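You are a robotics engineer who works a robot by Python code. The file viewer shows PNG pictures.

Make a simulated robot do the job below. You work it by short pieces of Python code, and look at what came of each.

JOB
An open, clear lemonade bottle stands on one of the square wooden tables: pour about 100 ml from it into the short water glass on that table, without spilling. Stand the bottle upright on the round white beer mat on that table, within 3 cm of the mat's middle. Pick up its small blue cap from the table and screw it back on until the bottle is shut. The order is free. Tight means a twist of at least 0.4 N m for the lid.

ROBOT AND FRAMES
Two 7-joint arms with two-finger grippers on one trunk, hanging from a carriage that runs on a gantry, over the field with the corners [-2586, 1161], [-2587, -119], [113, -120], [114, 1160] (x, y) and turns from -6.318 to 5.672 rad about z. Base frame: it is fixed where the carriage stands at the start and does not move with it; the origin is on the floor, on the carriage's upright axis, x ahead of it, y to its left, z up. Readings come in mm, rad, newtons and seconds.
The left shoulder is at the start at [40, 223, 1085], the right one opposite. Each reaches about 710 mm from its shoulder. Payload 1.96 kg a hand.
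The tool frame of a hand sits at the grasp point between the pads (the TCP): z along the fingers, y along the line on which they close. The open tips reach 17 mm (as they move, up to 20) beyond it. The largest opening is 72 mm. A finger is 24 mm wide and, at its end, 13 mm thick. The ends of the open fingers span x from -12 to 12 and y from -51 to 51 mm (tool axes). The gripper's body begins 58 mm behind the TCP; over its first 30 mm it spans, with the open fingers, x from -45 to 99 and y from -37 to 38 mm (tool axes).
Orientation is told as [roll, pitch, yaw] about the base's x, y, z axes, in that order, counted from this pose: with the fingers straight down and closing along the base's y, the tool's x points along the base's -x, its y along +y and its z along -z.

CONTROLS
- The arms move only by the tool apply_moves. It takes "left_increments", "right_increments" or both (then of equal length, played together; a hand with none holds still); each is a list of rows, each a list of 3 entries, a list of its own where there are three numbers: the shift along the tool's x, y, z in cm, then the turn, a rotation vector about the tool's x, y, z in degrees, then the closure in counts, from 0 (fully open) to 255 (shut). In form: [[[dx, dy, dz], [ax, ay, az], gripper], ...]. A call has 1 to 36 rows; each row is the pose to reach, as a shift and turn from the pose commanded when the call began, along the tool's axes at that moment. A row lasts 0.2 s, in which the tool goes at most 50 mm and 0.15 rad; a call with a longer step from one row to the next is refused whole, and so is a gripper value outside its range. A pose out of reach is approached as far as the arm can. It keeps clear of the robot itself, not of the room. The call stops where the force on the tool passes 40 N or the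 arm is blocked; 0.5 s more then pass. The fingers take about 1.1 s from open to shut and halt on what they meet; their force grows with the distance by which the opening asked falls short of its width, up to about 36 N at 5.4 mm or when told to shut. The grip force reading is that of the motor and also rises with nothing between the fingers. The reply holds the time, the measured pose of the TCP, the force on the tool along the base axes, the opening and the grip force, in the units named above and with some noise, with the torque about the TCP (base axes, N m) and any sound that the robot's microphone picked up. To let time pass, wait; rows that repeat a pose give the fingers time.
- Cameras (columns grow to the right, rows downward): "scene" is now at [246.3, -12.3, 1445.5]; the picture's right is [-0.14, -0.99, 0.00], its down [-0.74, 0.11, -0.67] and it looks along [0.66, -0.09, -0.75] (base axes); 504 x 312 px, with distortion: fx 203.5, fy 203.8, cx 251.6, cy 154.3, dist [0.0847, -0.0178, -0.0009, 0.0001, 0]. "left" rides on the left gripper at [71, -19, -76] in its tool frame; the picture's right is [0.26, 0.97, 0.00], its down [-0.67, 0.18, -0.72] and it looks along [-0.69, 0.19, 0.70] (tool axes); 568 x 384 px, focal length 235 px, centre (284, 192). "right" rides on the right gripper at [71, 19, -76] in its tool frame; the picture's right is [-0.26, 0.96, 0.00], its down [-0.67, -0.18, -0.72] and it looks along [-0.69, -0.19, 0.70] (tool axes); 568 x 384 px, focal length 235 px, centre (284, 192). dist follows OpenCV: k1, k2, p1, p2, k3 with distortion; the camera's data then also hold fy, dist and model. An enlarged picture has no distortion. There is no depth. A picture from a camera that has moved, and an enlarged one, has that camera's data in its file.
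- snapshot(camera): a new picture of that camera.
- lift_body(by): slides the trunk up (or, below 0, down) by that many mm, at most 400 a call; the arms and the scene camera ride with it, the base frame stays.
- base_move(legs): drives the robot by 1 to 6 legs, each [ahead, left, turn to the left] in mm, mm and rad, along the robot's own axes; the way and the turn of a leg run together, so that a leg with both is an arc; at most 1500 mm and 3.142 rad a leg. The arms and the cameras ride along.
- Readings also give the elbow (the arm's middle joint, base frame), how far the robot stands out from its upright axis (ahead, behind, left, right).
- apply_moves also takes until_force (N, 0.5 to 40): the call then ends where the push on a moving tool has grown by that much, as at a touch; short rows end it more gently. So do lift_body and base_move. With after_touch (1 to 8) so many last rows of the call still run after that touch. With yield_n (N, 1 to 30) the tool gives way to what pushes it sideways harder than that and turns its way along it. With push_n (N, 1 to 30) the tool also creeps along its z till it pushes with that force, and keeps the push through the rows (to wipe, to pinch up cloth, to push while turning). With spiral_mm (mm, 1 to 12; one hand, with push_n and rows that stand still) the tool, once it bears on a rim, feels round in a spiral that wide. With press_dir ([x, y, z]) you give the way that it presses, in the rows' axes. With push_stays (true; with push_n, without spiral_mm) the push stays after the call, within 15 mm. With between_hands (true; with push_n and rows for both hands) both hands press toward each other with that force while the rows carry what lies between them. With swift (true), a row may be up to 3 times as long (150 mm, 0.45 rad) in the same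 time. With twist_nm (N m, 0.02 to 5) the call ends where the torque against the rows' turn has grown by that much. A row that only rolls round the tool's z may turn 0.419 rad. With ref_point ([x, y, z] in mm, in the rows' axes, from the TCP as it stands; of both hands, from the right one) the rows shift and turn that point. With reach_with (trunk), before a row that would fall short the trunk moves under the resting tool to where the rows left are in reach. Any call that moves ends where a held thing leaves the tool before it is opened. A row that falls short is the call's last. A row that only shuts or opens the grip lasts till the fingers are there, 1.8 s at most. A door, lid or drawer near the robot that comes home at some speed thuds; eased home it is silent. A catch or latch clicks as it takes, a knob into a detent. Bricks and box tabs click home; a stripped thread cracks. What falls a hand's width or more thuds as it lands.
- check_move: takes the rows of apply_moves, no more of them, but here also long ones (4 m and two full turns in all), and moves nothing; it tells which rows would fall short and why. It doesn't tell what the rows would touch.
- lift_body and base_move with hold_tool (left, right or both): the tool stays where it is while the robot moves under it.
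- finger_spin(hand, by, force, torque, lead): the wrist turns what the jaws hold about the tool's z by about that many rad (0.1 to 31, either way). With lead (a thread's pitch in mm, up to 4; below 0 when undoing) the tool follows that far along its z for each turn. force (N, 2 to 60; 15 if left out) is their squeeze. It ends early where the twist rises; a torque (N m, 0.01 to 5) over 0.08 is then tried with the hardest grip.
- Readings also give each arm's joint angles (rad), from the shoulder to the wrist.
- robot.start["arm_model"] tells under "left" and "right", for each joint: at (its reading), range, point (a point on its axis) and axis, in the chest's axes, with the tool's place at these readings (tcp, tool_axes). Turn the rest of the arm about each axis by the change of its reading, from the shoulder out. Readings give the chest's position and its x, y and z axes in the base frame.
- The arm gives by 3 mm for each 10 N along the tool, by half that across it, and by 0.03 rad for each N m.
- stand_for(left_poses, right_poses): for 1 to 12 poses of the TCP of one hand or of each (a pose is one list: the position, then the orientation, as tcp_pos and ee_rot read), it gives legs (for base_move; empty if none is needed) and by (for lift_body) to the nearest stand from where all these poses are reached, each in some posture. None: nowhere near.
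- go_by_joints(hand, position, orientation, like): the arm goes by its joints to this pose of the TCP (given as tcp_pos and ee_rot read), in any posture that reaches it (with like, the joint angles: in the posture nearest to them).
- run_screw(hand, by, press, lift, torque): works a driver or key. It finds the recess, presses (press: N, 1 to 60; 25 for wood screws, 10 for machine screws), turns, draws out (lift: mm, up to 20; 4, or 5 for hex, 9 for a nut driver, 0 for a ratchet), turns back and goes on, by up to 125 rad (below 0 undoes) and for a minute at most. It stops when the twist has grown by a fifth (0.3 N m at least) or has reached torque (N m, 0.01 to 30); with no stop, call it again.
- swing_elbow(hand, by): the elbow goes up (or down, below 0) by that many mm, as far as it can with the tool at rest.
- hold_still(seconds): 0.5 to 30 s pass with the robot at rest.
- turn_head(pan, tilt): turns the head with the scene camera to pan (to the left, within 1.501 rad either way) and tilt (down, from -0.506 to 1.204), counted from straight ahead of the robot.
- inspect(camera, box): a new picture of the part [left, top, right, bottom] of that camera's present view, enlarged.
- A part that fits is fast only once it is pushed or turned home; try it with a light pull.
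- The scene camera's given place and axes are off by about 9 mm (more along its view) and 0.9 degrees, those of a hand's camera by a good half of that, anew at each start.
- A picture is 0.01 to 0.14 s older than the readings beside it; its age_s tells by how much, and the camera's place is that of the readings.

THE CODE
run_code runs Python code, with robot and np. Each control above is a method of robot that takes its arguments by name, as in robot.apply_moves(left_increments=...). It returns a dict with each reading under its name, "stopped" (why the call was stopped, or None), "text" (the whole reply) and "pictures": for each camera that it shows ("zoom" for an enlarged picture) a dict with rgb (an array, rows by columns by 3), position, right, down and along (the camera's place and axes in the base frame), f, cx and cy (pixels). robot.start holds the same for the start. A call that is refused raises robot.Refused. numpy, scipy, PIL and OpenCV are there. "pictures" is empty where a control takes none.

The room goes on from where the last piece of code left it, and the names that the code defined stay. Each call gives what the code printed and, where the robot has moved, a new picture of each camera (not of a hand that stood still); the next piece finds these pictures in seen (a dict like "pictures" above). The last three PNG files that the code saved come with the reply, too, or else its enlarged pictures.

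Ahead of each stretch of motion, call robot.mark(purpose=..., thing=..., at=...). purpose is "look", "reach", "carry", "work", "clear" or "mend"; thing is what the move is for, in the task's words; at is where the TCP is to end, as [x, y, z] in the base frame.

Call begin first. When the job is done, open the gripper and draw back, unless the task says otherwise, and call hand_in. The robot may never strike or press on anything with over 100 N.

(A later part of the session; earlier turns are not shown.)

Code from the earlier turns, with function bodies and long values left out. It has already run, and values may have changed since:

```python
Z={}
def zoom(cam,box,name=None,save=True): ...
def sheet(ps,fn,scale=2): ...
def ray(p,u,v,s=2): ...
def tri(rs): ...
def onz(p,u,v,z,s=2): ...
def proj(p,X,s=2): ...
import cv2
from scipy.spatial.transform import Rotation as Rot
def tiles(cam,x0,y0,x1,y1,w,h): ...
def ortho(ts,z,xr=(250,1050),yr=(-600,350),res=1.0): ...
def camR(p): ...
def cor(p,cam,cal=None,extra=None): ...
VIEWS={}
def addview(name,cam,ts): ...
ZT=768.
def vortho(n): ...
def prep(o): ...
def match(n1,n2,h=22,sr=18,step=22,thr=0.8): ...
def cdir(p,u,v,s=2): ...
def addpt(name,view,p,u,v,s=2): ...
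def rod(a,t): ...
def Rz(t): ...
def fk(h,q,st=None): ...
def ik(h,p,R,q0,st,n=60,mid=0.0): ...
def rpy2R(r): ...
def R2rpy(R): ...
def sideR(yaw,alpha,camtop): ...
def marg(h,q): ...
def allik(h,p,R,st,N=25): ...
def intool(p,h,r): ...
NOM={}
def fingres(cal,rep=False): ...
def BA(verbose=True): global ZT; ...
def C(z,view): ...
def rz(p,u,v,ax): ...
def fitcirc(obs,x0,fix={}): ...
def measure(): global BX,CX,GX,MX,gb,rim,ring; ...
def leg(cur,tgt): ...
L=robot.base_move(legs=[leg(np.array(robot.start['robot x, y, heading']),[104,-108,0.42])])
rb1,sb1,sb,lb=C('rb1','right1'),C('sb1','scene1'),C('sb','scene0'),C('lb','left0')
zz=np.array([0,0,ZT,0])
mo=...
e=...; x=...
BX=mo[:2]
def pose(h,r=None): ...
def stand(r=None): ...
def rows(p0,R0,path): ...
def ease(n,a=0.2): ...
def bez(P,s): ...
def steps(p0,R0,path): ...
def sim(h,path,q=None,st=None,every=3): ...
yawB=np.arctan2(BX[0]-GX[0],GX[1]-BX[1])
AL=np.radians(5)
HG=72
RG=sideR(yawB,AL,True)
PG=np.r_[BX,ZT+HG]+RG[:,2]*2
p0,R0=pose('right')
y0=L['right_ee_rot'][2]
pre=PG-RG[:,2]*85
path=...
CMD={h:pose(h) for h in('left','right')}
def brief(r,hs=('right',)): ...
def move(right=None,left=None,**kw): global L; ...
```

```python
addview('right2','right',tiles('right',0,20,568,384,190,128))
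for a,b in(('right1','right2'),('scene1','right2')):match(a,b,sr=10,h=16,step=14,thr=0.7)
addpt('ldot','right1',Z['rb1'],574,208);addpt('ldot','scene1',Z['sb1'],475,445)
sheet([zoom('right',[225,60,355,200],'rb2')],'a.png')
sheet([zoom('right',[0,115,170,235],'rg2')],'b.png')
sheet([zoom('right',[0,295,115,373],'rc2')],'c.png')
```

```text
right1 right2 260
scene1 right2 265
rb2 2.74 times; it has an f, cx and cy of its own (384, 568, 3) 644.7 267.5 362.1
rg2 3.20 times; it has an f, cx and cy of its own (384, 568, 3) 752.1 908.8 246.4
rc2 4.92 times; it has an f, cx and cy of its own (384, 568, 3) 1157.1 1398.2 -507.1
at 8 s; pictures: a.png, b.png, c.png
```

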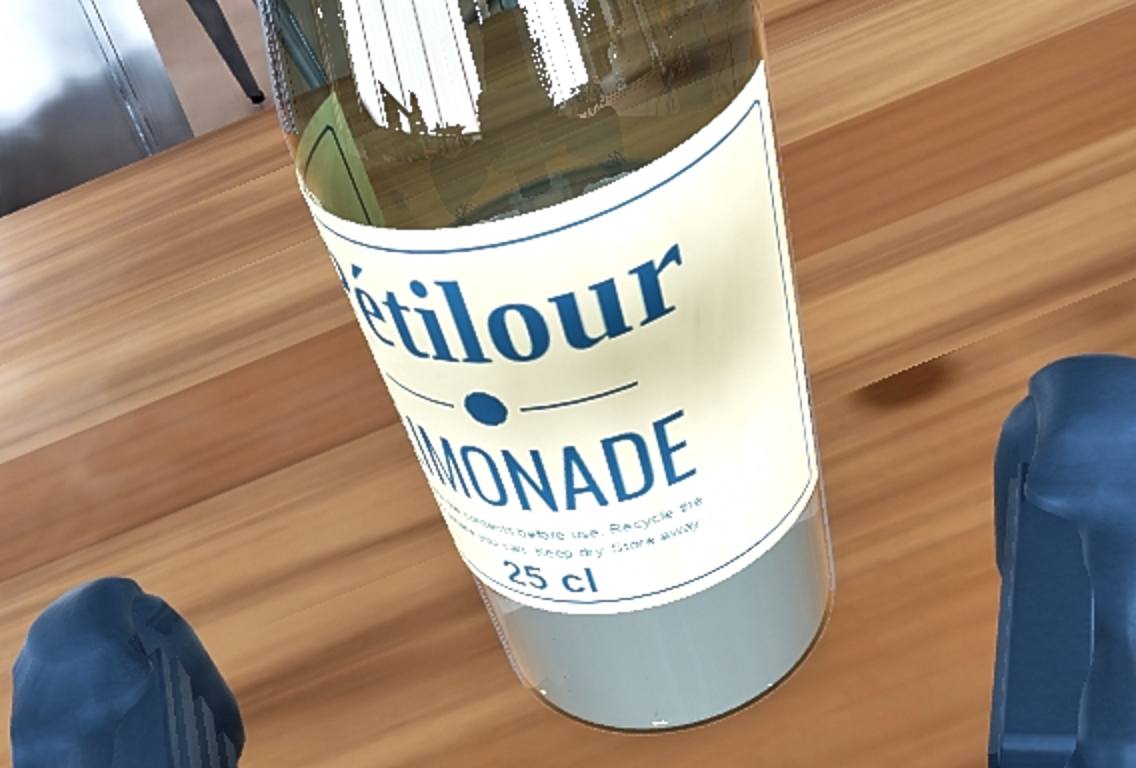

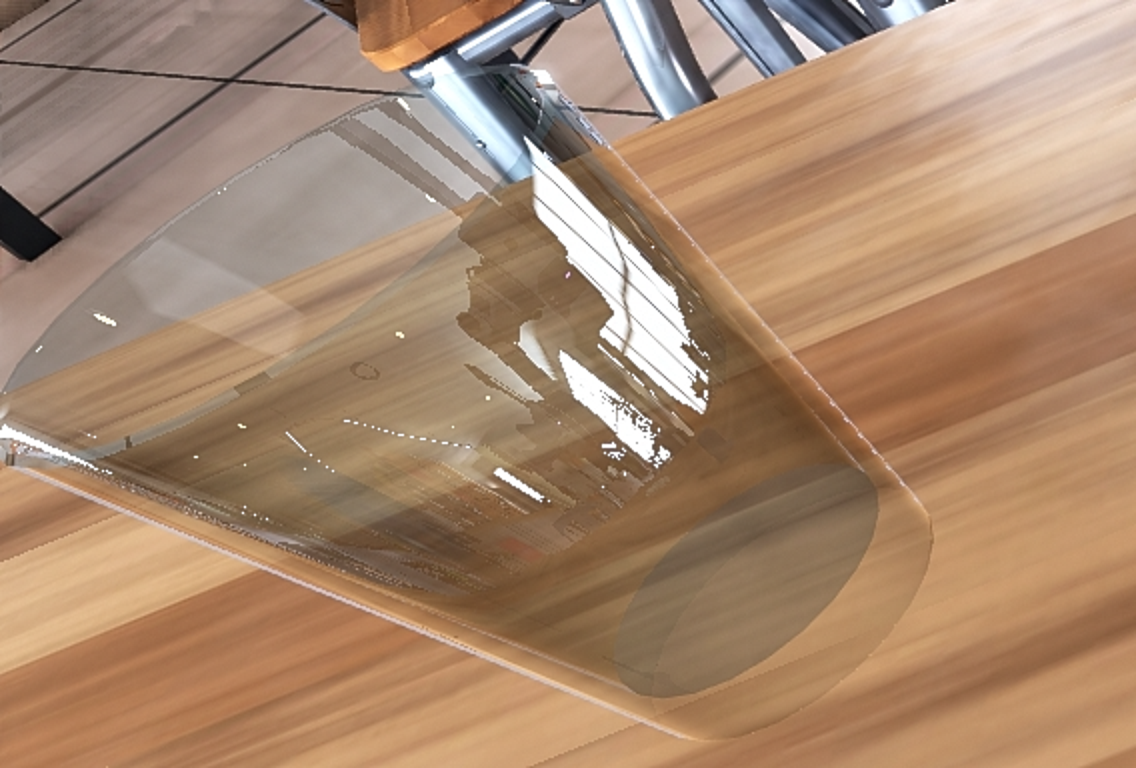

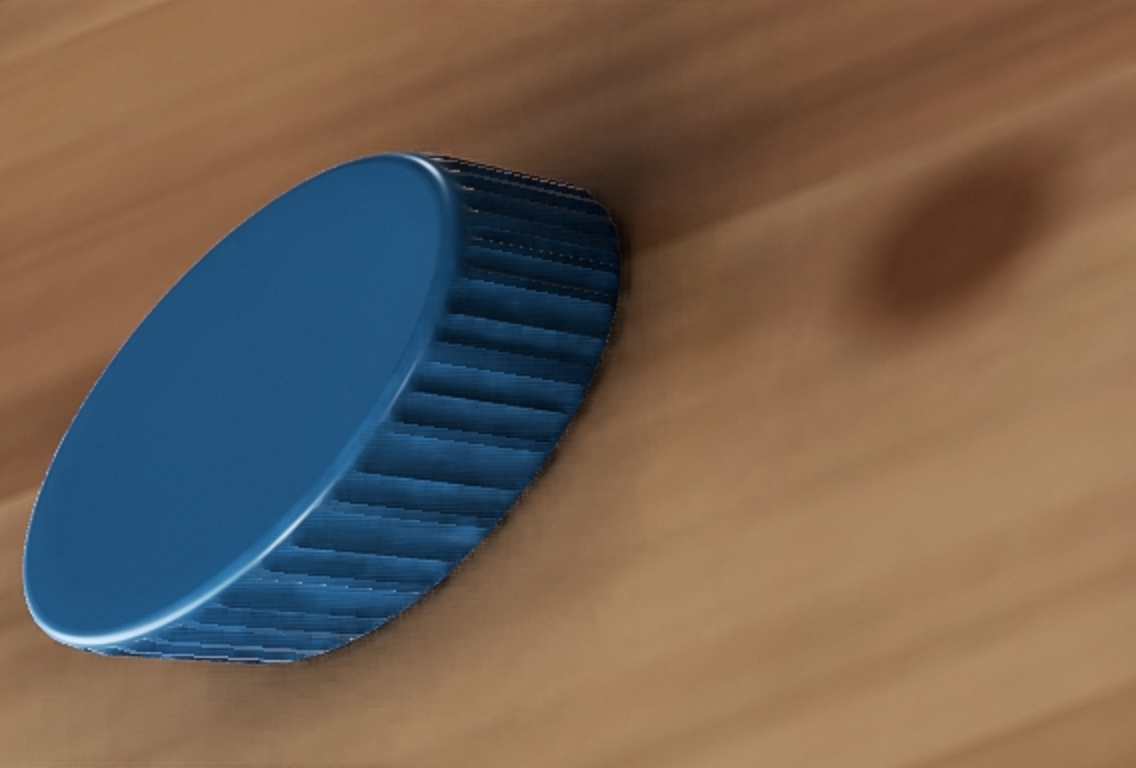

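```python
addpt('ldot','right2',Z['rb2'],486,409)
BA();measure()
zz=np.array([0,0,ZT,0])
rb1,sb1,sb,lb,rb2,rg2,rc2=C('rb1','right1'),C('sb1','scene1'),C('sb','scene0'),C('lb','left0'),C('rb2','right2'),C('rg2','right2'),C('rc2','right2')
mo,e=fitcirc([(sb,[(487,72),(533,44),(580,76),(500,53),(565,54)]),(lb,[(280,690),(406,712),(360,732),(310,720),(390,729)]),(rb1,[(485,711),(552,753),(619,711),(552,670),(505,741),(600,740)]),(sb1,[(566,96),(605,70),(650,81),(673,118),(635,146)])],[810,-177,956,13]);print('mouth',mo-zz,e)
BX=mo[:2];HB=mo[2]-ZT
print([tuple(rz(rb2,u,v,BX).round(1).tolist()) for u,v in[(298,178),(765,62),(466,560),(819,470),(515,675),(835,590),(497,605),(818,520)]])
print('bottom',fitcirc([(rb2,[(530,692),(590,725),(660,736),(740,712),(800,665),(830,610)])],[*BX,760,27],{2:ZT}))
print('label top',fitcirc([(rb2,[(320,203),(370,225),(450,229),(550,206),(650,163),(720,113),(755,72)])],[*BX,850,28],{3:28.5}))
print('glass',[tuple(rz(rg2,u,v,GX).round(1).tolist()) for u,v in[(555,82),(10,465),(760,315),(330,595),(925,508),(675,737),(862,467),(635,690),(715,320),(450,600)]])
print('glass inner bottom',fitcirc([(rg2,[(617,640),(660,555),(740,492),(830,464),(878,495),(850,575),(770,655),(670,697),(625,680)])],[*GX,770,24],{0:GX[0],1:GX[1]})[0]-zz)
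print('glass base',fitcirc([(rg2,[(932,535),(905,610),(840,685),(770,728),(705,741)])],[*GX,770,26],{2:ZT}))
print('glass rim',fitcirc([(rg2,[(5,390),(100,282),(220,188),(380,100),(500,65),(350,310),(250,388),(130,445)])],[*GX,845,36],{0:GX[0],1:GX[1]})[0]-zz)
cb,e=fitcirc([(rc2,[(597,198),(621,260),(600,365),(535,478),(450,578),(370,635),(300,662)])],[605,-20,760,16],{2:ZT});print('cap base',cb,e)
print('cap top',fitcirc([(rc2,[(400,153),(300,183),(180,280),(70,410),(23,570),(50,635)])],[605,-20,773,16],{0:cb[0],1:cb[1]})[0]-zz)
def campose(h,p):
    R=camR(p)@camR(NOM[h]).T;return p['position']-R@NOM[h]['position'],R
print(campose('right',seen['right'])[0],VIEWS['right2']['ex'])
pe,Re=campose('right',cor(seen['right'],'right',{'right':np.zeros(6)},VIEWS['right2']['ex']));print(pe,'bottle in tool',Re.T@(np.r_[BX,ZT+HG]-pe),np.degrees(Rot.from_matrix(Re@RG.T).as_rotvec()))
```

```text
finger 0 [  7.42  28.61 -19.34] [0.0, 0.2, 0.1, 0.0, 0.3, 0.2, 0.1, 0.1]
finger 1 [  9.03  24.64 -48.52] [0.1, 0.1, 0.1, 0.1]
finger 2 [ 7.59 36.49  7.47] [0.4, 0.4, 0.8, 0.1]
scene0 right0 med 0.06
scene0 left0 med 0.04
left0 right0 med 0.04
scene1 right1 med 0.12
scene1 left1 med 0.11
right0 right1 med 0.08
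left0 left1 med 0.09
scene0 scene1 med 0.1
right1 right2 med 0.13
scene1 right2 med 0.17
cap [605.52 -20.23 770.64] [0.7, 0.2, 0.6]
ring [ 807.72 -175.5   941.42] [0.3, 0.3]
top [ 808.66 -175.99  955.18] [0.4, 0.4]
ldot [ 778.35 -175.    827.03] [0.2, 0.1, 0.3, 0.2, 0.2, 0.2]
ZT 759.0286251964974 1.176534919318039
scene [ -5.43   1.65  -3.78  -7.91  -7.71 -15.43] [0.71 0.87 1.28 1.25 1.07 1.28]
right [-4.02 -0.45 -1.25  1.26 -1.33 -0.66] [0.13 0.41 1.26 0.74 0.68 0.94]
left [-3.48  0.83  3.87 14.36  6.92 -9.35] [0.15 0.43 1.21 1.06 0.96 1.09]
mouth [ 807.06 -175.2   197.76   13.53] 0.31
[(-27.5, 6.5), (26.7, -2.8), (-28.7, 53.8), (27.8, 52.9), (-28.3, 90.6), (27.6, 86.0), (-26.4, 103.4), (26.6, 101.2), (-19.9, 129.6), (21.0, 127.7), (-13.5, 155.7), (13.6, 156.4), (-12.9, 167.2), (13.0, 166.0), (-13.7, 192.4), (12.7, 189.5)]
[(27.8, 0.2), (-28.6, 0.7), (28.8, 83.9), (-28.6, 89.2), (27.3, 100.3), (-26.5, 104.8), (21.0, 125.5), (-20.2, 132.1), (13.7, 156.0), (-13.9, 158.2), (13.4, 166.3), (-13.4, 168.3)]
liquid [ 807.06 -175.2    67.22   26.69] 0.67
bottom [ 807.87 -175.07    1.     27.13] 0.65
rim [720.91  12.31  84.72  36.07] 0.64
glass inner bottom [719.62  11.91   9.22  23.01] 1.26
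[(36.2, 75.5), (-35.5, 68.5), (31.7, 31.2), (-30.3, 25.9), (25.2, -11.3), (-25.0, -13.8)]
[(-24.8, -5.8), (25.6, -5.0), (-31.4, 40.6), (31.9, 40.7), (-36.5, 81.4), (37.1, 81.8)]
cap [605.27 -20.46  12.42  16.37] 0.31
mat [ 601.75 -273.18  761.03] [ 602.78 -273.67  761.03]
mouth [ 806.84 -175.08  197.81   13.65] 0.39
[(28.7, 92.8), (-27.2, 88.1), (28.3, 29.4), (-27.3, 26.5), (28.5, 1.9), (-27.3, 0.4), (26.7, 18.0), (-26.2, 16.3)]
bottom (array([ 808.91, -173.31,  759.03,   27.77]), np.float64(0.29))
label top (array([ 809.14, -173.34,  849.64,   28.5 ]), np.float64(0.15))
glass [(-36.1, 83.9), (37.3, 84.5), (-31.1, 42.1), (33.0, 50.5), (-25.1, -2.1), (26.8, -0.5), (-23.6, 11.4), (23.9, 9.8), (-26.2, 45.4), (26.2, 39.1)]
glass inner bottom [720.91  12.31  10.32  23.63]
glass base (array([719.94,  11.84, 759.03,  25.44]), np.float64(0.25))
glass rim [720.91  12.31  85.37  35.98]
cap base [604.51 -20.55 759.03  16.4 ] 0.11
cap top [604.51 -20.55  13.84  15.97]
[ 730.81 -210.35  838.67] [-0.   -0.02  0.11  0.    0.    0.  ]
[ 730.97 -210.29  838.68] bottle in tool [-0.13 -0.24 83.99] [0.03 0.16 0.23]
at 8 s; pictures: none, as the robot has not moved
```

```python
BX=np.array([808.5,-173.8])
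off=np.array([0.9,0.4,0])
PG=np.r_[BX,ZT+HG]+RG[:,2]*2+off
p0=CMD['right'][0]
path=[(p0+(PG-p0)*s,RG,0) for s in ease(6,0.4)]+[(PG,RG,255)]
r=move(right=path)
```

```text
t 10.7 stopped None chest [103.1, -109.2, 1084.9]
  right tcp_pos [810.1, -173.0, 830.8]
  right ee_rot [-0.039, 1.485, -2.756]
  right ft_force [1.1, -0.4, 0.2]
  right wrist_torque [0.02, 0.05, -0.02]
  right gripper_width 60.4
  right grip_force 34.0
  right joint angles [1.297, 0.682, 0.815, 0.951, -0.672, 0.442, 1.941]
  > right joints allow a turn about the tool's z of: [2.094, -6.283]
at 11 s; pictures: scene, right
```

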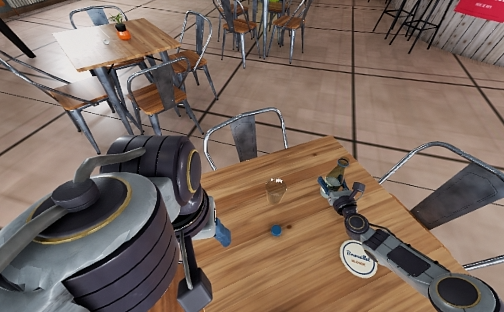

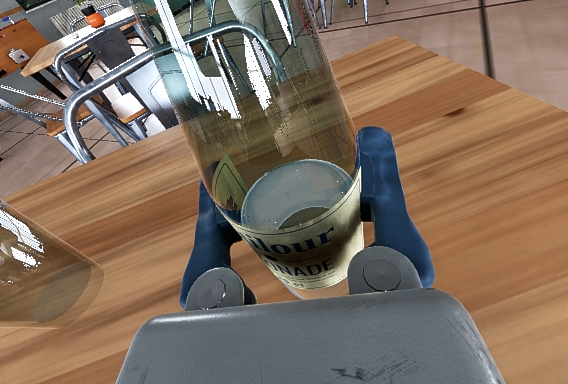

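```python
sheet([zoom('right',[180,130,400,305],'rb3')],'a.png')
sheet([zoom('scene',[305,150,365,205],'sb3')],'b.png')
def rin(z):return np.interp(z,[3,91,104,130,156,167,198],[26.5,26.5,25.3,19.2,12.1,11.7,11.7])
gx,gy,gz=np.meshgrid(np.arange(-27,27,.75)+.375,np.arange(-27,27,.75)+.375,np.arange(3,198,1.)+.5,indexing='ij')
m=np.hypot(gx,gy)<rin(gz);VX,VZ=gx[m],gz[m];dv=.75*.75/1000
print('cap',m.sum()*dv,'now',(VZ<67.6).sum()*dv)
def keep(th):
    t=np.radians(th);return ((VZ*np.cos(t)-VX*np.sin(t))<(198*np.cos(t)-11.7*np.sin(t))).sum()*dv
print([(a,round(keep(a))) for a in range(70,100,1)])
```

```text
rb3 2.19 times; it has an f, cx and cy of its own (384, 568, 3) 515.7 270.8 136.0
sb3 5.74 times; it has an f, cx and cy of its own (313, 504, 3) 1169.1 -218.1 24.4
cap 300.294 now 142.88625
[(70, 282), (71, 279), (72, 276), (73, 271), (74, 267), (75, 261), (76, 255), (77, 247), (78, 237), (79, 226), (80, 213), (81, 199), (82, 184), (83, 168), (84, 152), (85, 136), (86, 120), (87, 104), (88, 89), (89, 74), (90, 57), (91, 46), (92, 33), (93, 22), (94, 13), (95, 6), (96, 2), (97, 1), (98, 0), (99, 0)]
at 11 s; pictures: a.png, b.png
```

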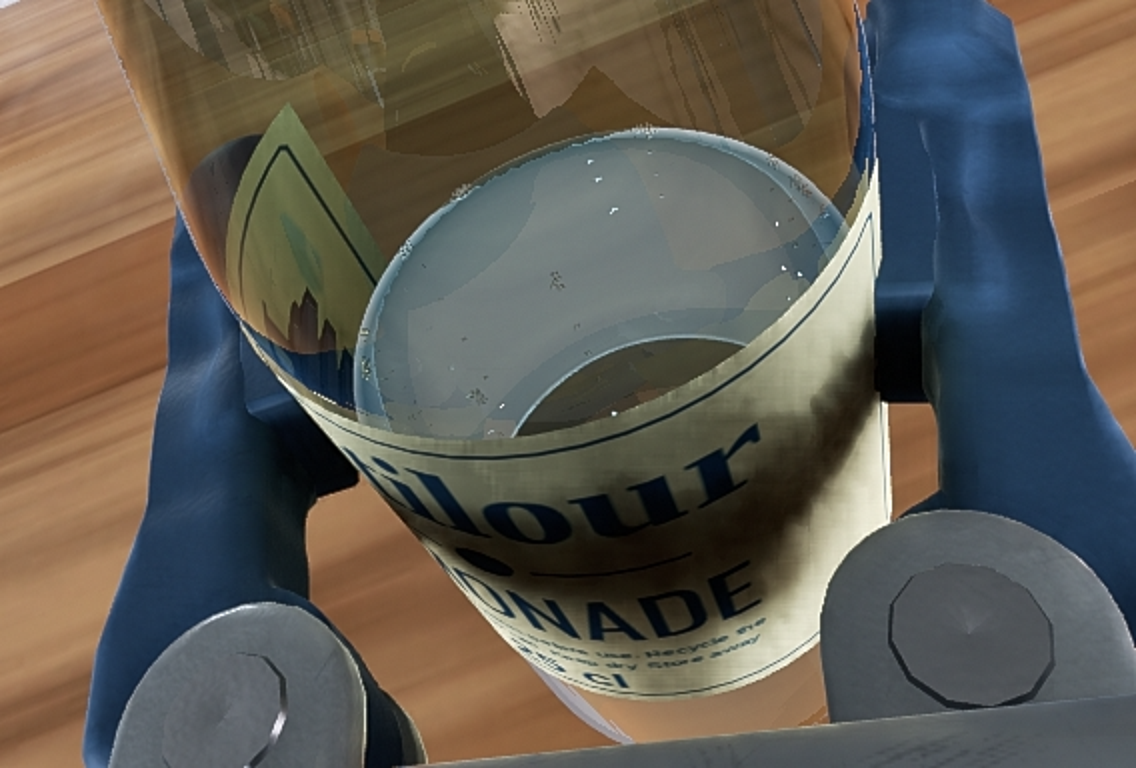

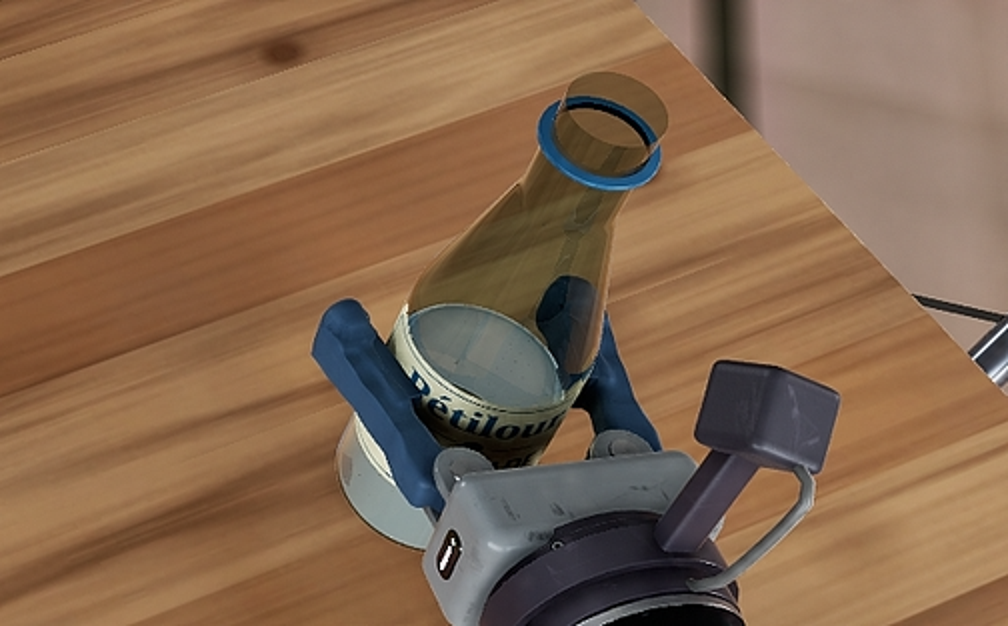

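```python
GX=np.array([720.4,12.0])
lf=np.array([-np.sin(yawB),np.cos(yawB),0]);fw=np.array([np.cos(yawB),np.sin(yawB),0])
BOT_T=RG.T@(-RG[:,2]*2+np.array([0,0,-HG]));AX_T=RG.T@[0,0,1.]
LIP_T=BOT_T+AX_T*198+RG.T@lf*13.5
LIP=np.r_[GX,ZT+85+16]-lf*8+off
def tiltR(th):return rod(fw,-np.radians(th))@RG
def pourpose(th,lip=None):
    R=tiltR(th);return ((LIP if lip is None else lip)-R@LIP_T,R,255)
pf=pourpose(78)[0]
n=20;S=ease(n,0.3);TH=np.r_[0,0,ease(n-2,0.4)*78]
path=[(bez([PG,PG+[0,0,75],pf+[0,0,25]-lf*15,pf],s),tiltR(th),255) for s,th in zip(S,TH)]
for (p,R,g),th in zip(path,TH):print(round(th),'bottom clr',round((p+R@(BOT_T+RG.T@lf*28))[2]-ZT,1),'lip',((p+R@LIP_T-LIP)@lf).round(),((p+R@LIP_T)[2]-ZT-85).round())
print(steps(*CMD['right'],path));print(robot.check_move(right_increments=rows(*CMD['right'],path+[pourpose(85),pourpose(93)]))['text'])
robot.mark(purpose='carry',thing='lemonade bottle to the water glass',at=pf.round().tolist())
r=move(right=path)
sheet([zoom('scene',[250,160,340,220],'sp')],'a.png')
sheet([zoom('left',[60,100,190,185],'lp')],'b.png')
```

```text
0 bottom clr 1.3 lip -184.0 114.0
0 bottom clr 5.2 lip -184.0 118.0
1 bottom clr 10.9 lip -183.0 124.0
2 bottom clr 17.6 lip -178.0 131.0
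5 bottom clr 24.7 lip -171.0 138.0
8 bottom clr 31.2 lip -160.0 144.0
13 bottom clr 36.0 lip -146.0 147.0
18 bottom clr 38.9 lip -129.0 147.0
25 bottom clr 40.6 lip -110.0 142.0
32 bottom clr 41.6 lip -90.0 133.0
39 bottom clr 42.3 lip -71.0 120.0
46 bottom clr 42.9 lip -53.0 105.0
53 bottom clr 43.5 lip -38.0 88.0
60 bottom clr 43.9 lip -25.0 71.0
65 bottom clr 44.0 lip -15.0 54.0
70 bottom clr 44.4 lip -8.0 41.0
73 bottom clr 44.8 lip -4.0 30.0
76 bottom clr 45.2 lip -2.0 22.0
77 bottom clr 45.5 lip -0.0 18.0
78 bottom clr 45.7 lip 0.0 16.0
[8.447, 0.126]
every row is in reach
t 15.1 stopped None chest [102.9, -109.3, 1084.9]
  right tcp_pos [779.0, -109.0, 848.3]
  right ee_rot [1.555, 0.213, -1.231]
  right ft_force [-0.2, 0.4, -3.1]
  right wrist_torque [0.04, -0.03, 0.04]
  right gripper_width 60.4
  right grip_force 33.6
  right joint angles [1.552, 0.415, 0.368, 1.169, -0.574, 0.967, 0.908]
  > right joints allow a turn about the tool's z of: [3.665, -6.109]
sp 5.26 times; it has an f, cx and cy of its own (313, 504, 3) 1070.0 27.3 -29.8
lp 4.37 times; it has an f, cx and cy of its own (384, 568, 3) 1026.9 978.7 408.3
at 15 s; pictures: scene, right, a.png, b.png
```

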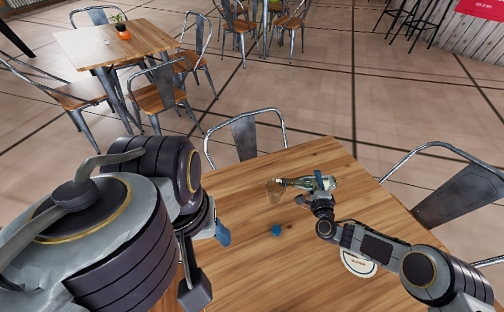

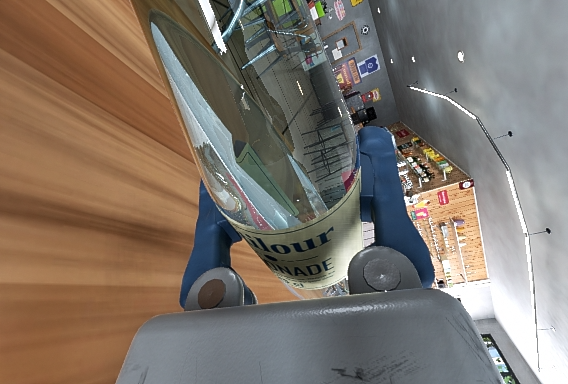

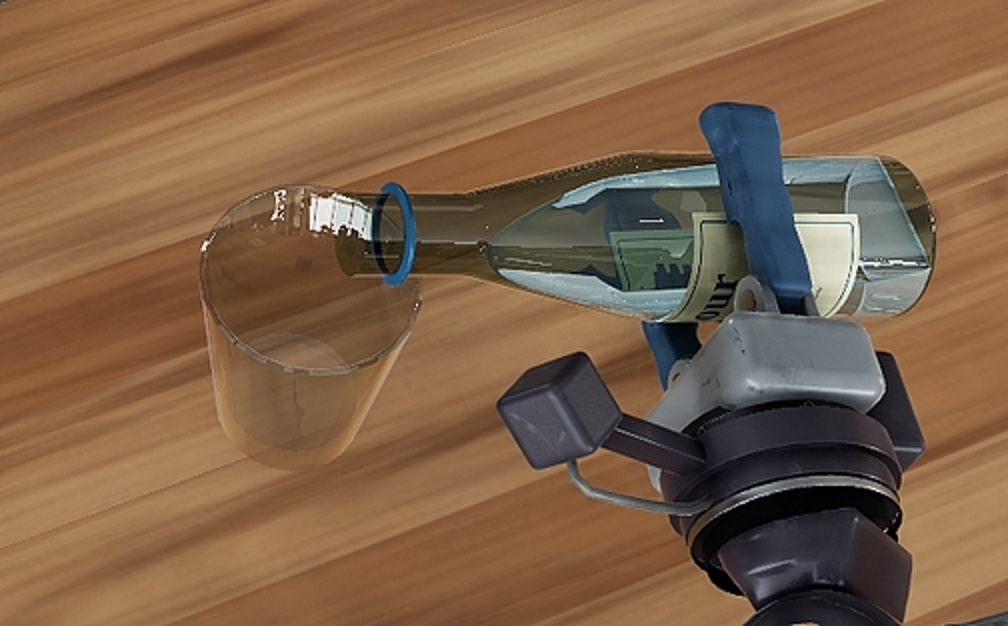

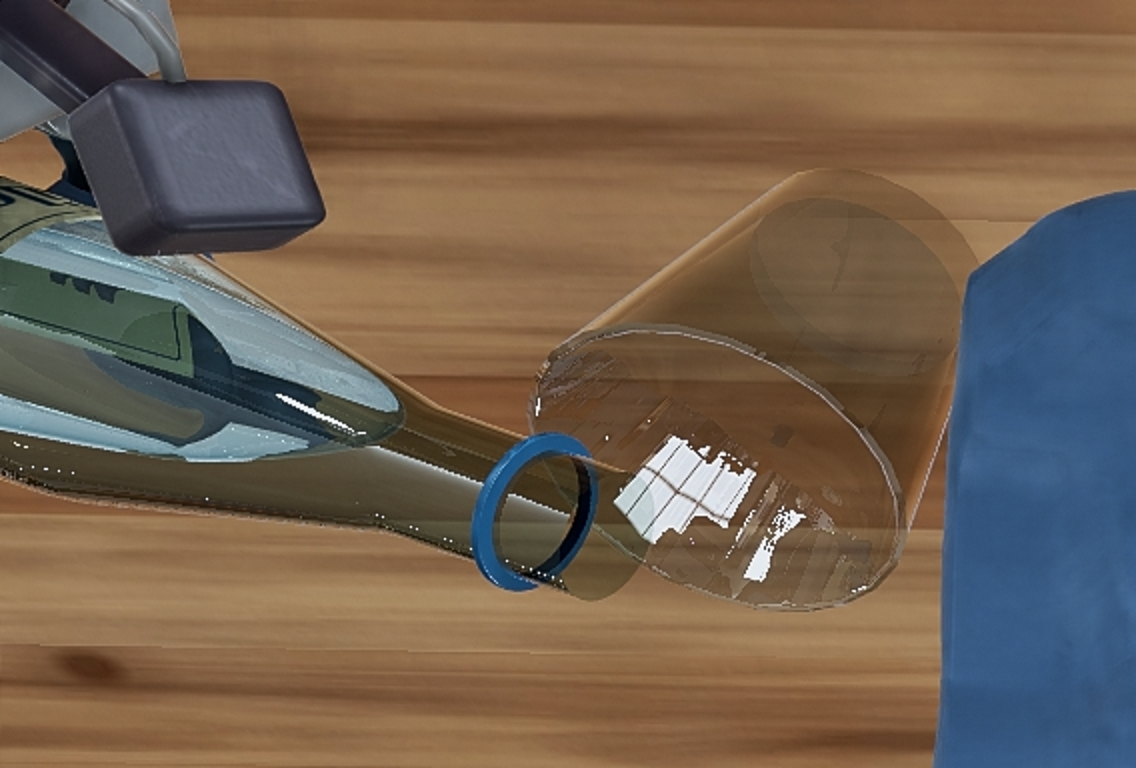

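```python
X,e=tri([ray(C('sp','scene1'),393,234),ray(C('lp','left1'),535,512)])
p,R=CMD['right'];print('ring seen',X,e,'expected',p-off+R@(BOT_T+AX_T*184))
lip=X+R@(AX_T*14+RG.T@lf*13.5);d=lip-np.r_[GX,ZT+85];print('lip vs rim centre',d@fw,d@lf,d[2])
robot.mark(purpose='work',thing='pour lemonade into the water glass',at=pourpose(91)[0].round().tolist())
r=robot.hold_still(seconds=1.0);print(r['text']);W0=r
```

```text
ring seen [727.39 -10.37 869.36] [0.0, 0.0] expected [730.56 -10.3  870.32]
lip vs rim centre -2.9182026703579456 -6.75375057504108 15.032957882026608
time_s: 16.1
left_tcp_pos: [410.2, 95.0, 1126.4]
left_ee_rot: [0.001, 0.002, 0.42]
left_ft_force: [0.0, 0.2, 0.2]
left_mean force: [-0.01, 0.06, 0.17]
left_wrist_torque: [0.0, -0.01, -0.01]
left_gripper_width: 72.1
left_grip_force: 0.0
left_joint angles: [2.876, -0.056, 0.63, 1.524, 0.51, -1.34, 0.124]
left_elbow: [147.1, 122.5, 1329.4]
right_tcp_pos: [778.6, -108.6, 848.3]
right_ee_rot: [1.553, 0.215, -1.231]
right_ft_force: [-0.6, -0.1, -4.0]
right_mean force: [-0.4, 0.02, -2.96]
right_wrist_torque: [0.0, -0.04, -0.01]
right_gripper_width: 60.4
right_grip_force: 34.0
right_joint angles: [1.552, 0.414, 0.368, 1.171, -0.574, 0.967, 0.908]
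right_elbow: [494.0, -284.4, 1051.8]
trunk travel left (down, up): [-408.0, 432.0]
robot x, y, heading: [103.3, -110.2, 0.422]
stands out: [636.0, 94.0, 282.0, 385.0]
chest position: [102.9, -109.2, 1084.9]
chest axes: [[0.9125, 0.409, -0.0002], [-0.409, 0.9125, 0.0001], [0.0002, 0.0, 1.0]]
head pan, tilt: [-0.141, 0.841]
at 16 s; pictures: scene
```

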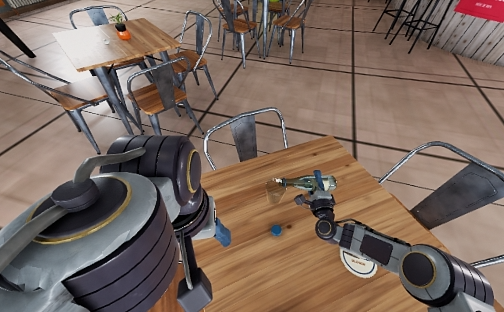

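```python
LIP0=LIP.copy();LIP=LIP+fw*3+[0,0,-2]
ths=[79,80.5,82,83]+list(np.linspace(83.5,88.5,13))
path=[pourpose(th,LIP0+(LIP-LIP0)*min(1,(i+1)/4)) for i,th in enumerate(ths)]+[pourpose(88.5)]*5
r=move(right=path)
sheet([zoom('scene',[250,165,320,212],'sp')],'a.png')
sheet([zoom('left',[85,105,185,180],'lp')],'b.png')
```

```text
t 20.6 stopped None chest [102.9, -109.2, 1084.9]
  right tcp_pos [780.2, -108.7, 868.5]
  right ee_rot [1.565, 0.031, -1.228]
  right ft_force [-0.2, -0.1, -2.7]
  right wrist_torque [-0.04, -0.05, 0.0]
  right gripper_width 60.4
  right grip_force 33.8
  right joint angles [1.641, 0.398, 0.309, 1.232, -0.529, 0.995, 0.794]
  > left_mean force: [0.09, -0.02, 0.26]
  > right_mean force: [0.28, -0.2, -3.1]
  > right joints allow a turn about the tool's z of: [3.84, -5.934]
sp 6.70 times; it has an f, cx and cy of its own (313, 504, 3) 1363.3 30.4 -71.2
lp 5.12 times; it has an f, cx and cy of its own (384, 568, 3) 1203.4 1046.9 445.4
at 22 s; pictures: scene, right, a.png, b.png
```

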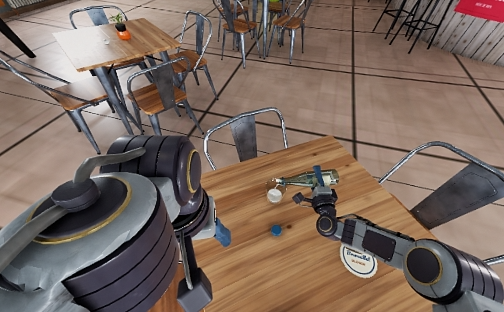

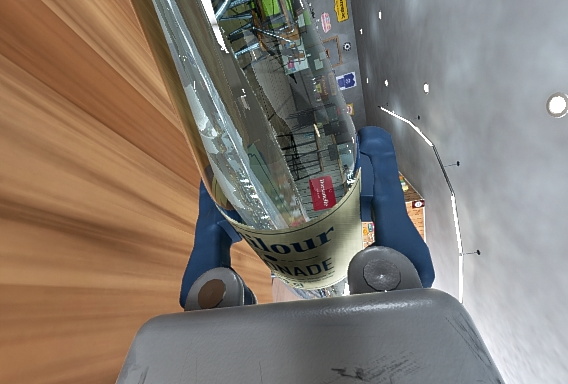

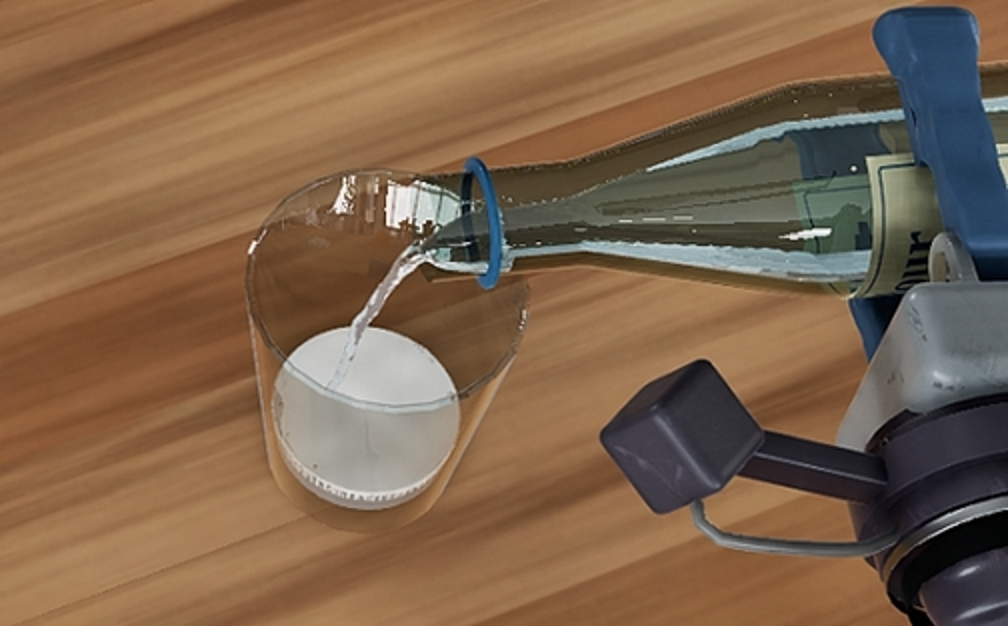

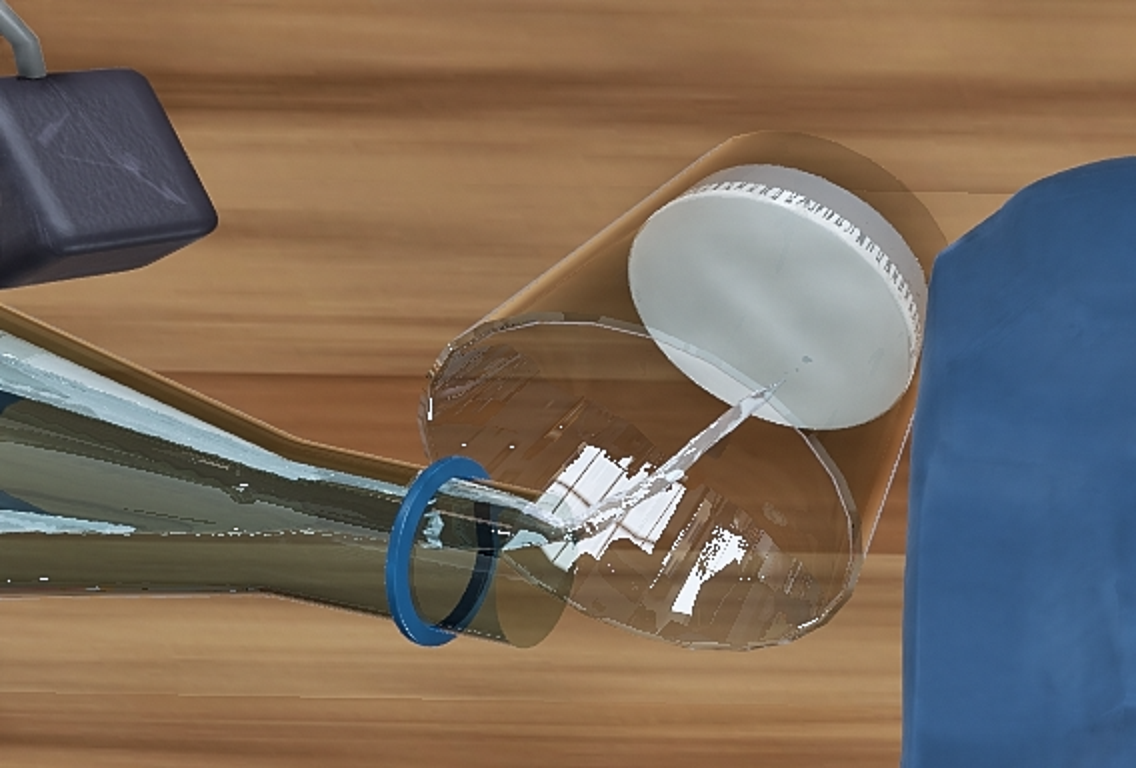

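```python
def gvol(z):
    h=z-10.0;r0=23.6;r1=r0+h*0.135;return np.pi*h*(r0*r0+r0*r1+r1*r1)/3000
sp,lp=C('sp','scene1'),C('lp','left1')
LIP0=LIP.copy();LIP=LIP-lf*3
path=[pourpose(th,LIP0+(LIP-LIP0)*(i+1)/5) for i,th in enumerate(np.linspace(88.9,90.5,5))]+[pourpose(90.5)]*8
r=move(right=path)
a=zoom('scene',[250,165,320,212],'sp2');b=zoom('left',[85,105,185,180],'lp2')
x,e=fitcirc([(sp,[(273,405),(300,348),(365,325),(430,348),(460,405)]),(lp,[(628,270),(660,345),(730,403),(820,430),(890,408),(735,193),(850,245)])],[*GX,785,26]);print('foam top',x-zz,e,gvol(x[2]-ZT))
sheet([a],'a.png');sheet([b],'b.png')
```

```text
t 28.6 stopped None chest [103.0, -109.2, 1084.9]
  right tcp_pos [781.3, -109.7, 872.9]
  right ee_rot [1.565, -0.006, -1.23]
  right ft_force [0.3, 0.6, -2.5]
  right wrist_torque [0.01, -0.04, 0.04]
  right gripper_width 60.4
  right grip_force 33.9
  right joint angles [1.662, 0.4, 0.295, 1.246, -0.52, 0.993, 0.775]
  > left_mean force: [-0.06, 0.09, 0.03]
  > right_mean force: [0.07, -0.03, -2.65]
  > right joints allow a turn about the tool's z of: [3.84, -5.76]
sp2 6.70 times; it has an f, cx and cy of its own (313, 504, 3) 1363.3 30.4 -71.2
lp2 5.12 times; it has an f, cx and cy of its own (384, 568, 3) 1203.4 1046.9 445.4
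foam top [717.57  12.61  28.95  25.93] 0.5 36.87330663939618
at 30 s; pictures: scene, right, a.png, b.png
```

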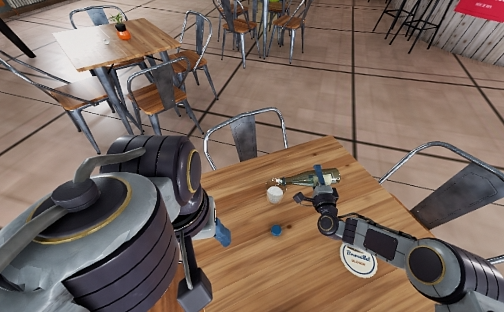

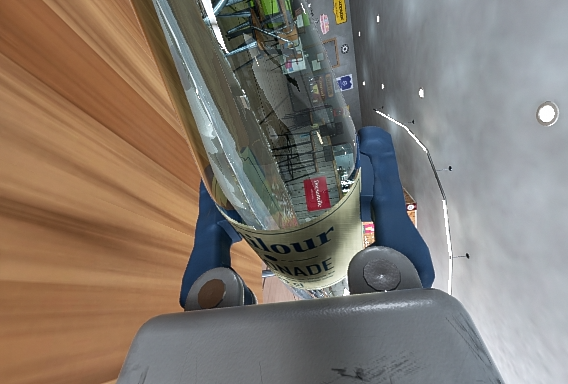

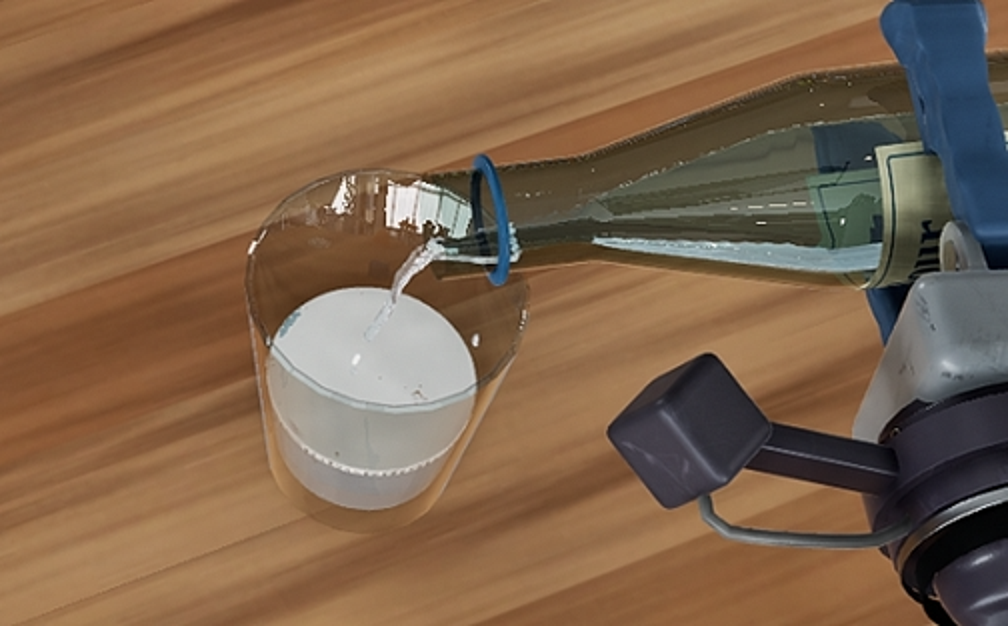

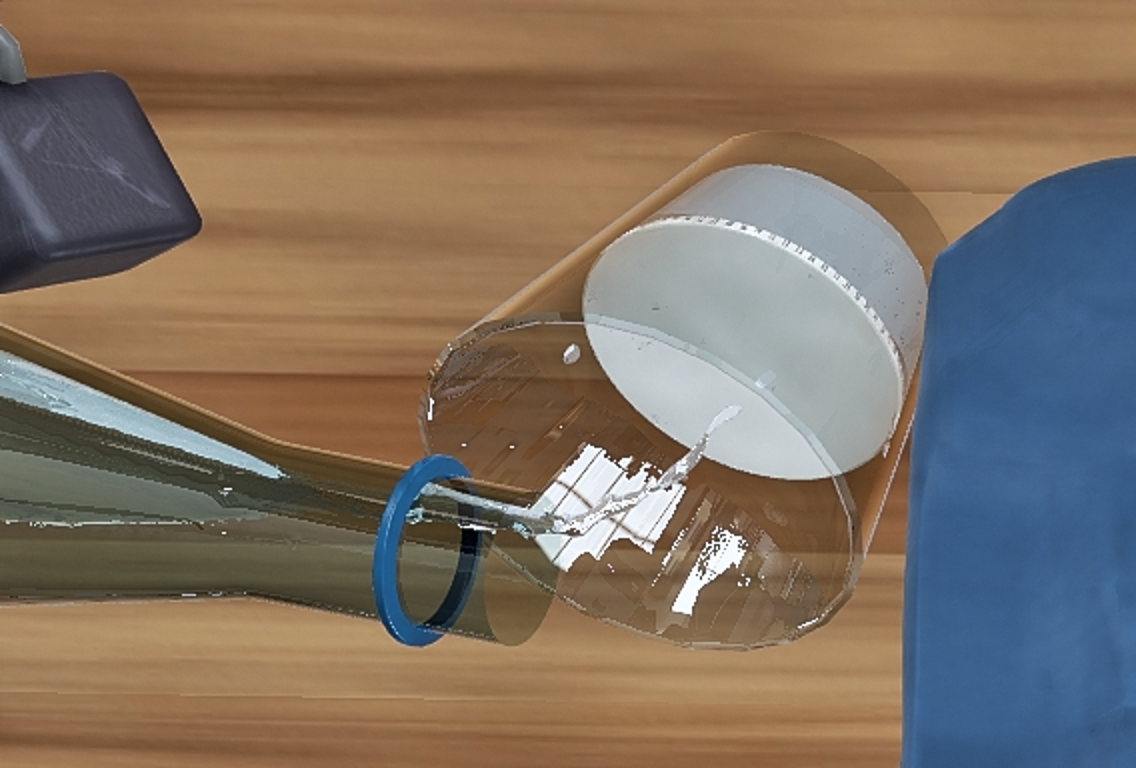

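```python
import time
def gr(z):return np.interp(z,[10,24.5,40,52,85],[23.3,25.7,28.2,29.7,33.8])
def gvol(z):s=np.linspace(10,z,100);return float(np.pi*np.mean(gr(s)**2)*(z-10)/1000)
def level(p,view):
    q=cor(p,VIEWS[view]['cam'],extra=VIEWS[view]['ex']);f=np.asarray(p['rgb'],np.float32)
    m=((f[...,2]>0.8*f[...,0])&(f[...,2]>120)).astype(np.float32)
    d=GX-q['position'][:2];an=np.arctan2(d[1],d[0])+np.linspace(-1.1,1.1,41);zs=np.arange(30,76,0.5);sc=0
    for dr,sg in((-0.8,1),(0.8,-1),(-0.3,1),(0.3,-1)):
        rr=gr(zs)[:,None]+dr
        uv=proj(q,np.stack([GX[0]+rr*np.cos(an),GX[1]+rr*np.sin(an),ZT+zs[:,None]+0*an],-1),1).astype(np.float32)-0.5
        sc=sc+sg*cv2.remap(m,uv[...,0],uv[...,1],cv2.INTER_LINEAR).mean(1)
    return float(zs[sc.argmax()]),round(float(sc.max()),2)
print('before',level(Z['lp2'],'left1'),level(Z['sp2'],'scene1'))
def quiet(path):
    global L
    r=robot.apply_moves(right_increments=rows(*CMD['right'],path));L={**L,**r};CMD['right']=path[-1][:2];return r
th=92.5
try:
    quiet([pourpose(t) for t in np.linspace(91,th,4)])
    hist=[]
    for i in range(40):
        r=robot.inspect(camera='left',box=[85,105,185,180]);z,s=level(r['pictures']['zoom'],'left1');hist.append(z)
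        print(i,r.get('taken'),th,z,s,round(gvol(z)))
        if z>=55.5 or s<0.4:break
        if len(hist)>=4 and hist[-1]-hist[-4]<1.5 and th<95:
            quiet([pourpose(th+0.4),pourpose(th+0.8)]);th+=0.8;hist=[]
finally:
    move(right=[pourpose(th+(78-th)*s) for s in ease(5,0.3)])
a=zoom('scene',[250,165,320,212],'sp3');b=zoom('left',[85,105,185,180],'lp3')
print(level(b,'left1'),level(a,'scene1'))
sheet([a],'a.png');sheet([b],'b.png')
```

```text
before (40.5, 1.19) (40.0, 1.15)
0 None 92.5 46.0 1.25 78
1 None 92.5 47.0 0.84 81
2 None 92.5 48.0 1.13 83
3 None 92.5 48.0 0.66 83
4 None 92.5 49.0 1.07 86
5 None 92.5 50.0 1.14 89
6 None 92.5 50.5 0.92 90
7 None 92.5 50.5 1.02 90
8 None 92.5 51.0 1.11 92
9 None 93.3 53.0 0.88 97
10 None 93.3 53.5 0.88 99
11 None 93.3 53.0 0.62 97
12 None 93.3 53.0 0.78 97
13 None 94.1 54.5 0.98 101
14 None 94.1 54.5 0.72 101
15 None 94.1 54.5 0.63 101
16 None 94.1 55.0 0.53 103
17 None 94.89999999999999 57.0 0.6 109
t 47.6 stopped None chest [103.0, -109.2, 1084.9]
  right tcp_pos [782.5, -111.1, 844.8]
  right ee_rot [1.552, 0.206, -1.23]
  right ft_force [0.4, 0.8, -1.6]
  right wrist_torque [0.02, -0.01, 0.0]
  right gripper_width 60.4
  right grip_force 33.0
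  right joint angles [1.534, 0.415, 0.377, 1.133, -0.565, 0.944, 0.915]
  > right joints allow a turn about the tool's z of: [3.665, -6.283]
sp3 6.70 times; it has an f, cx and cy of its own (313, 504, 3) 1363.3 30.4 -71.2
lp3 5.12 times; it has an f, cx and cy of its own (384, 568, 3) 1203.4 1046.9 445.4
(55.0, 0.66) (54.0, 0.62)
at 48 s; pictures: scene, right, a.png, b.png
```

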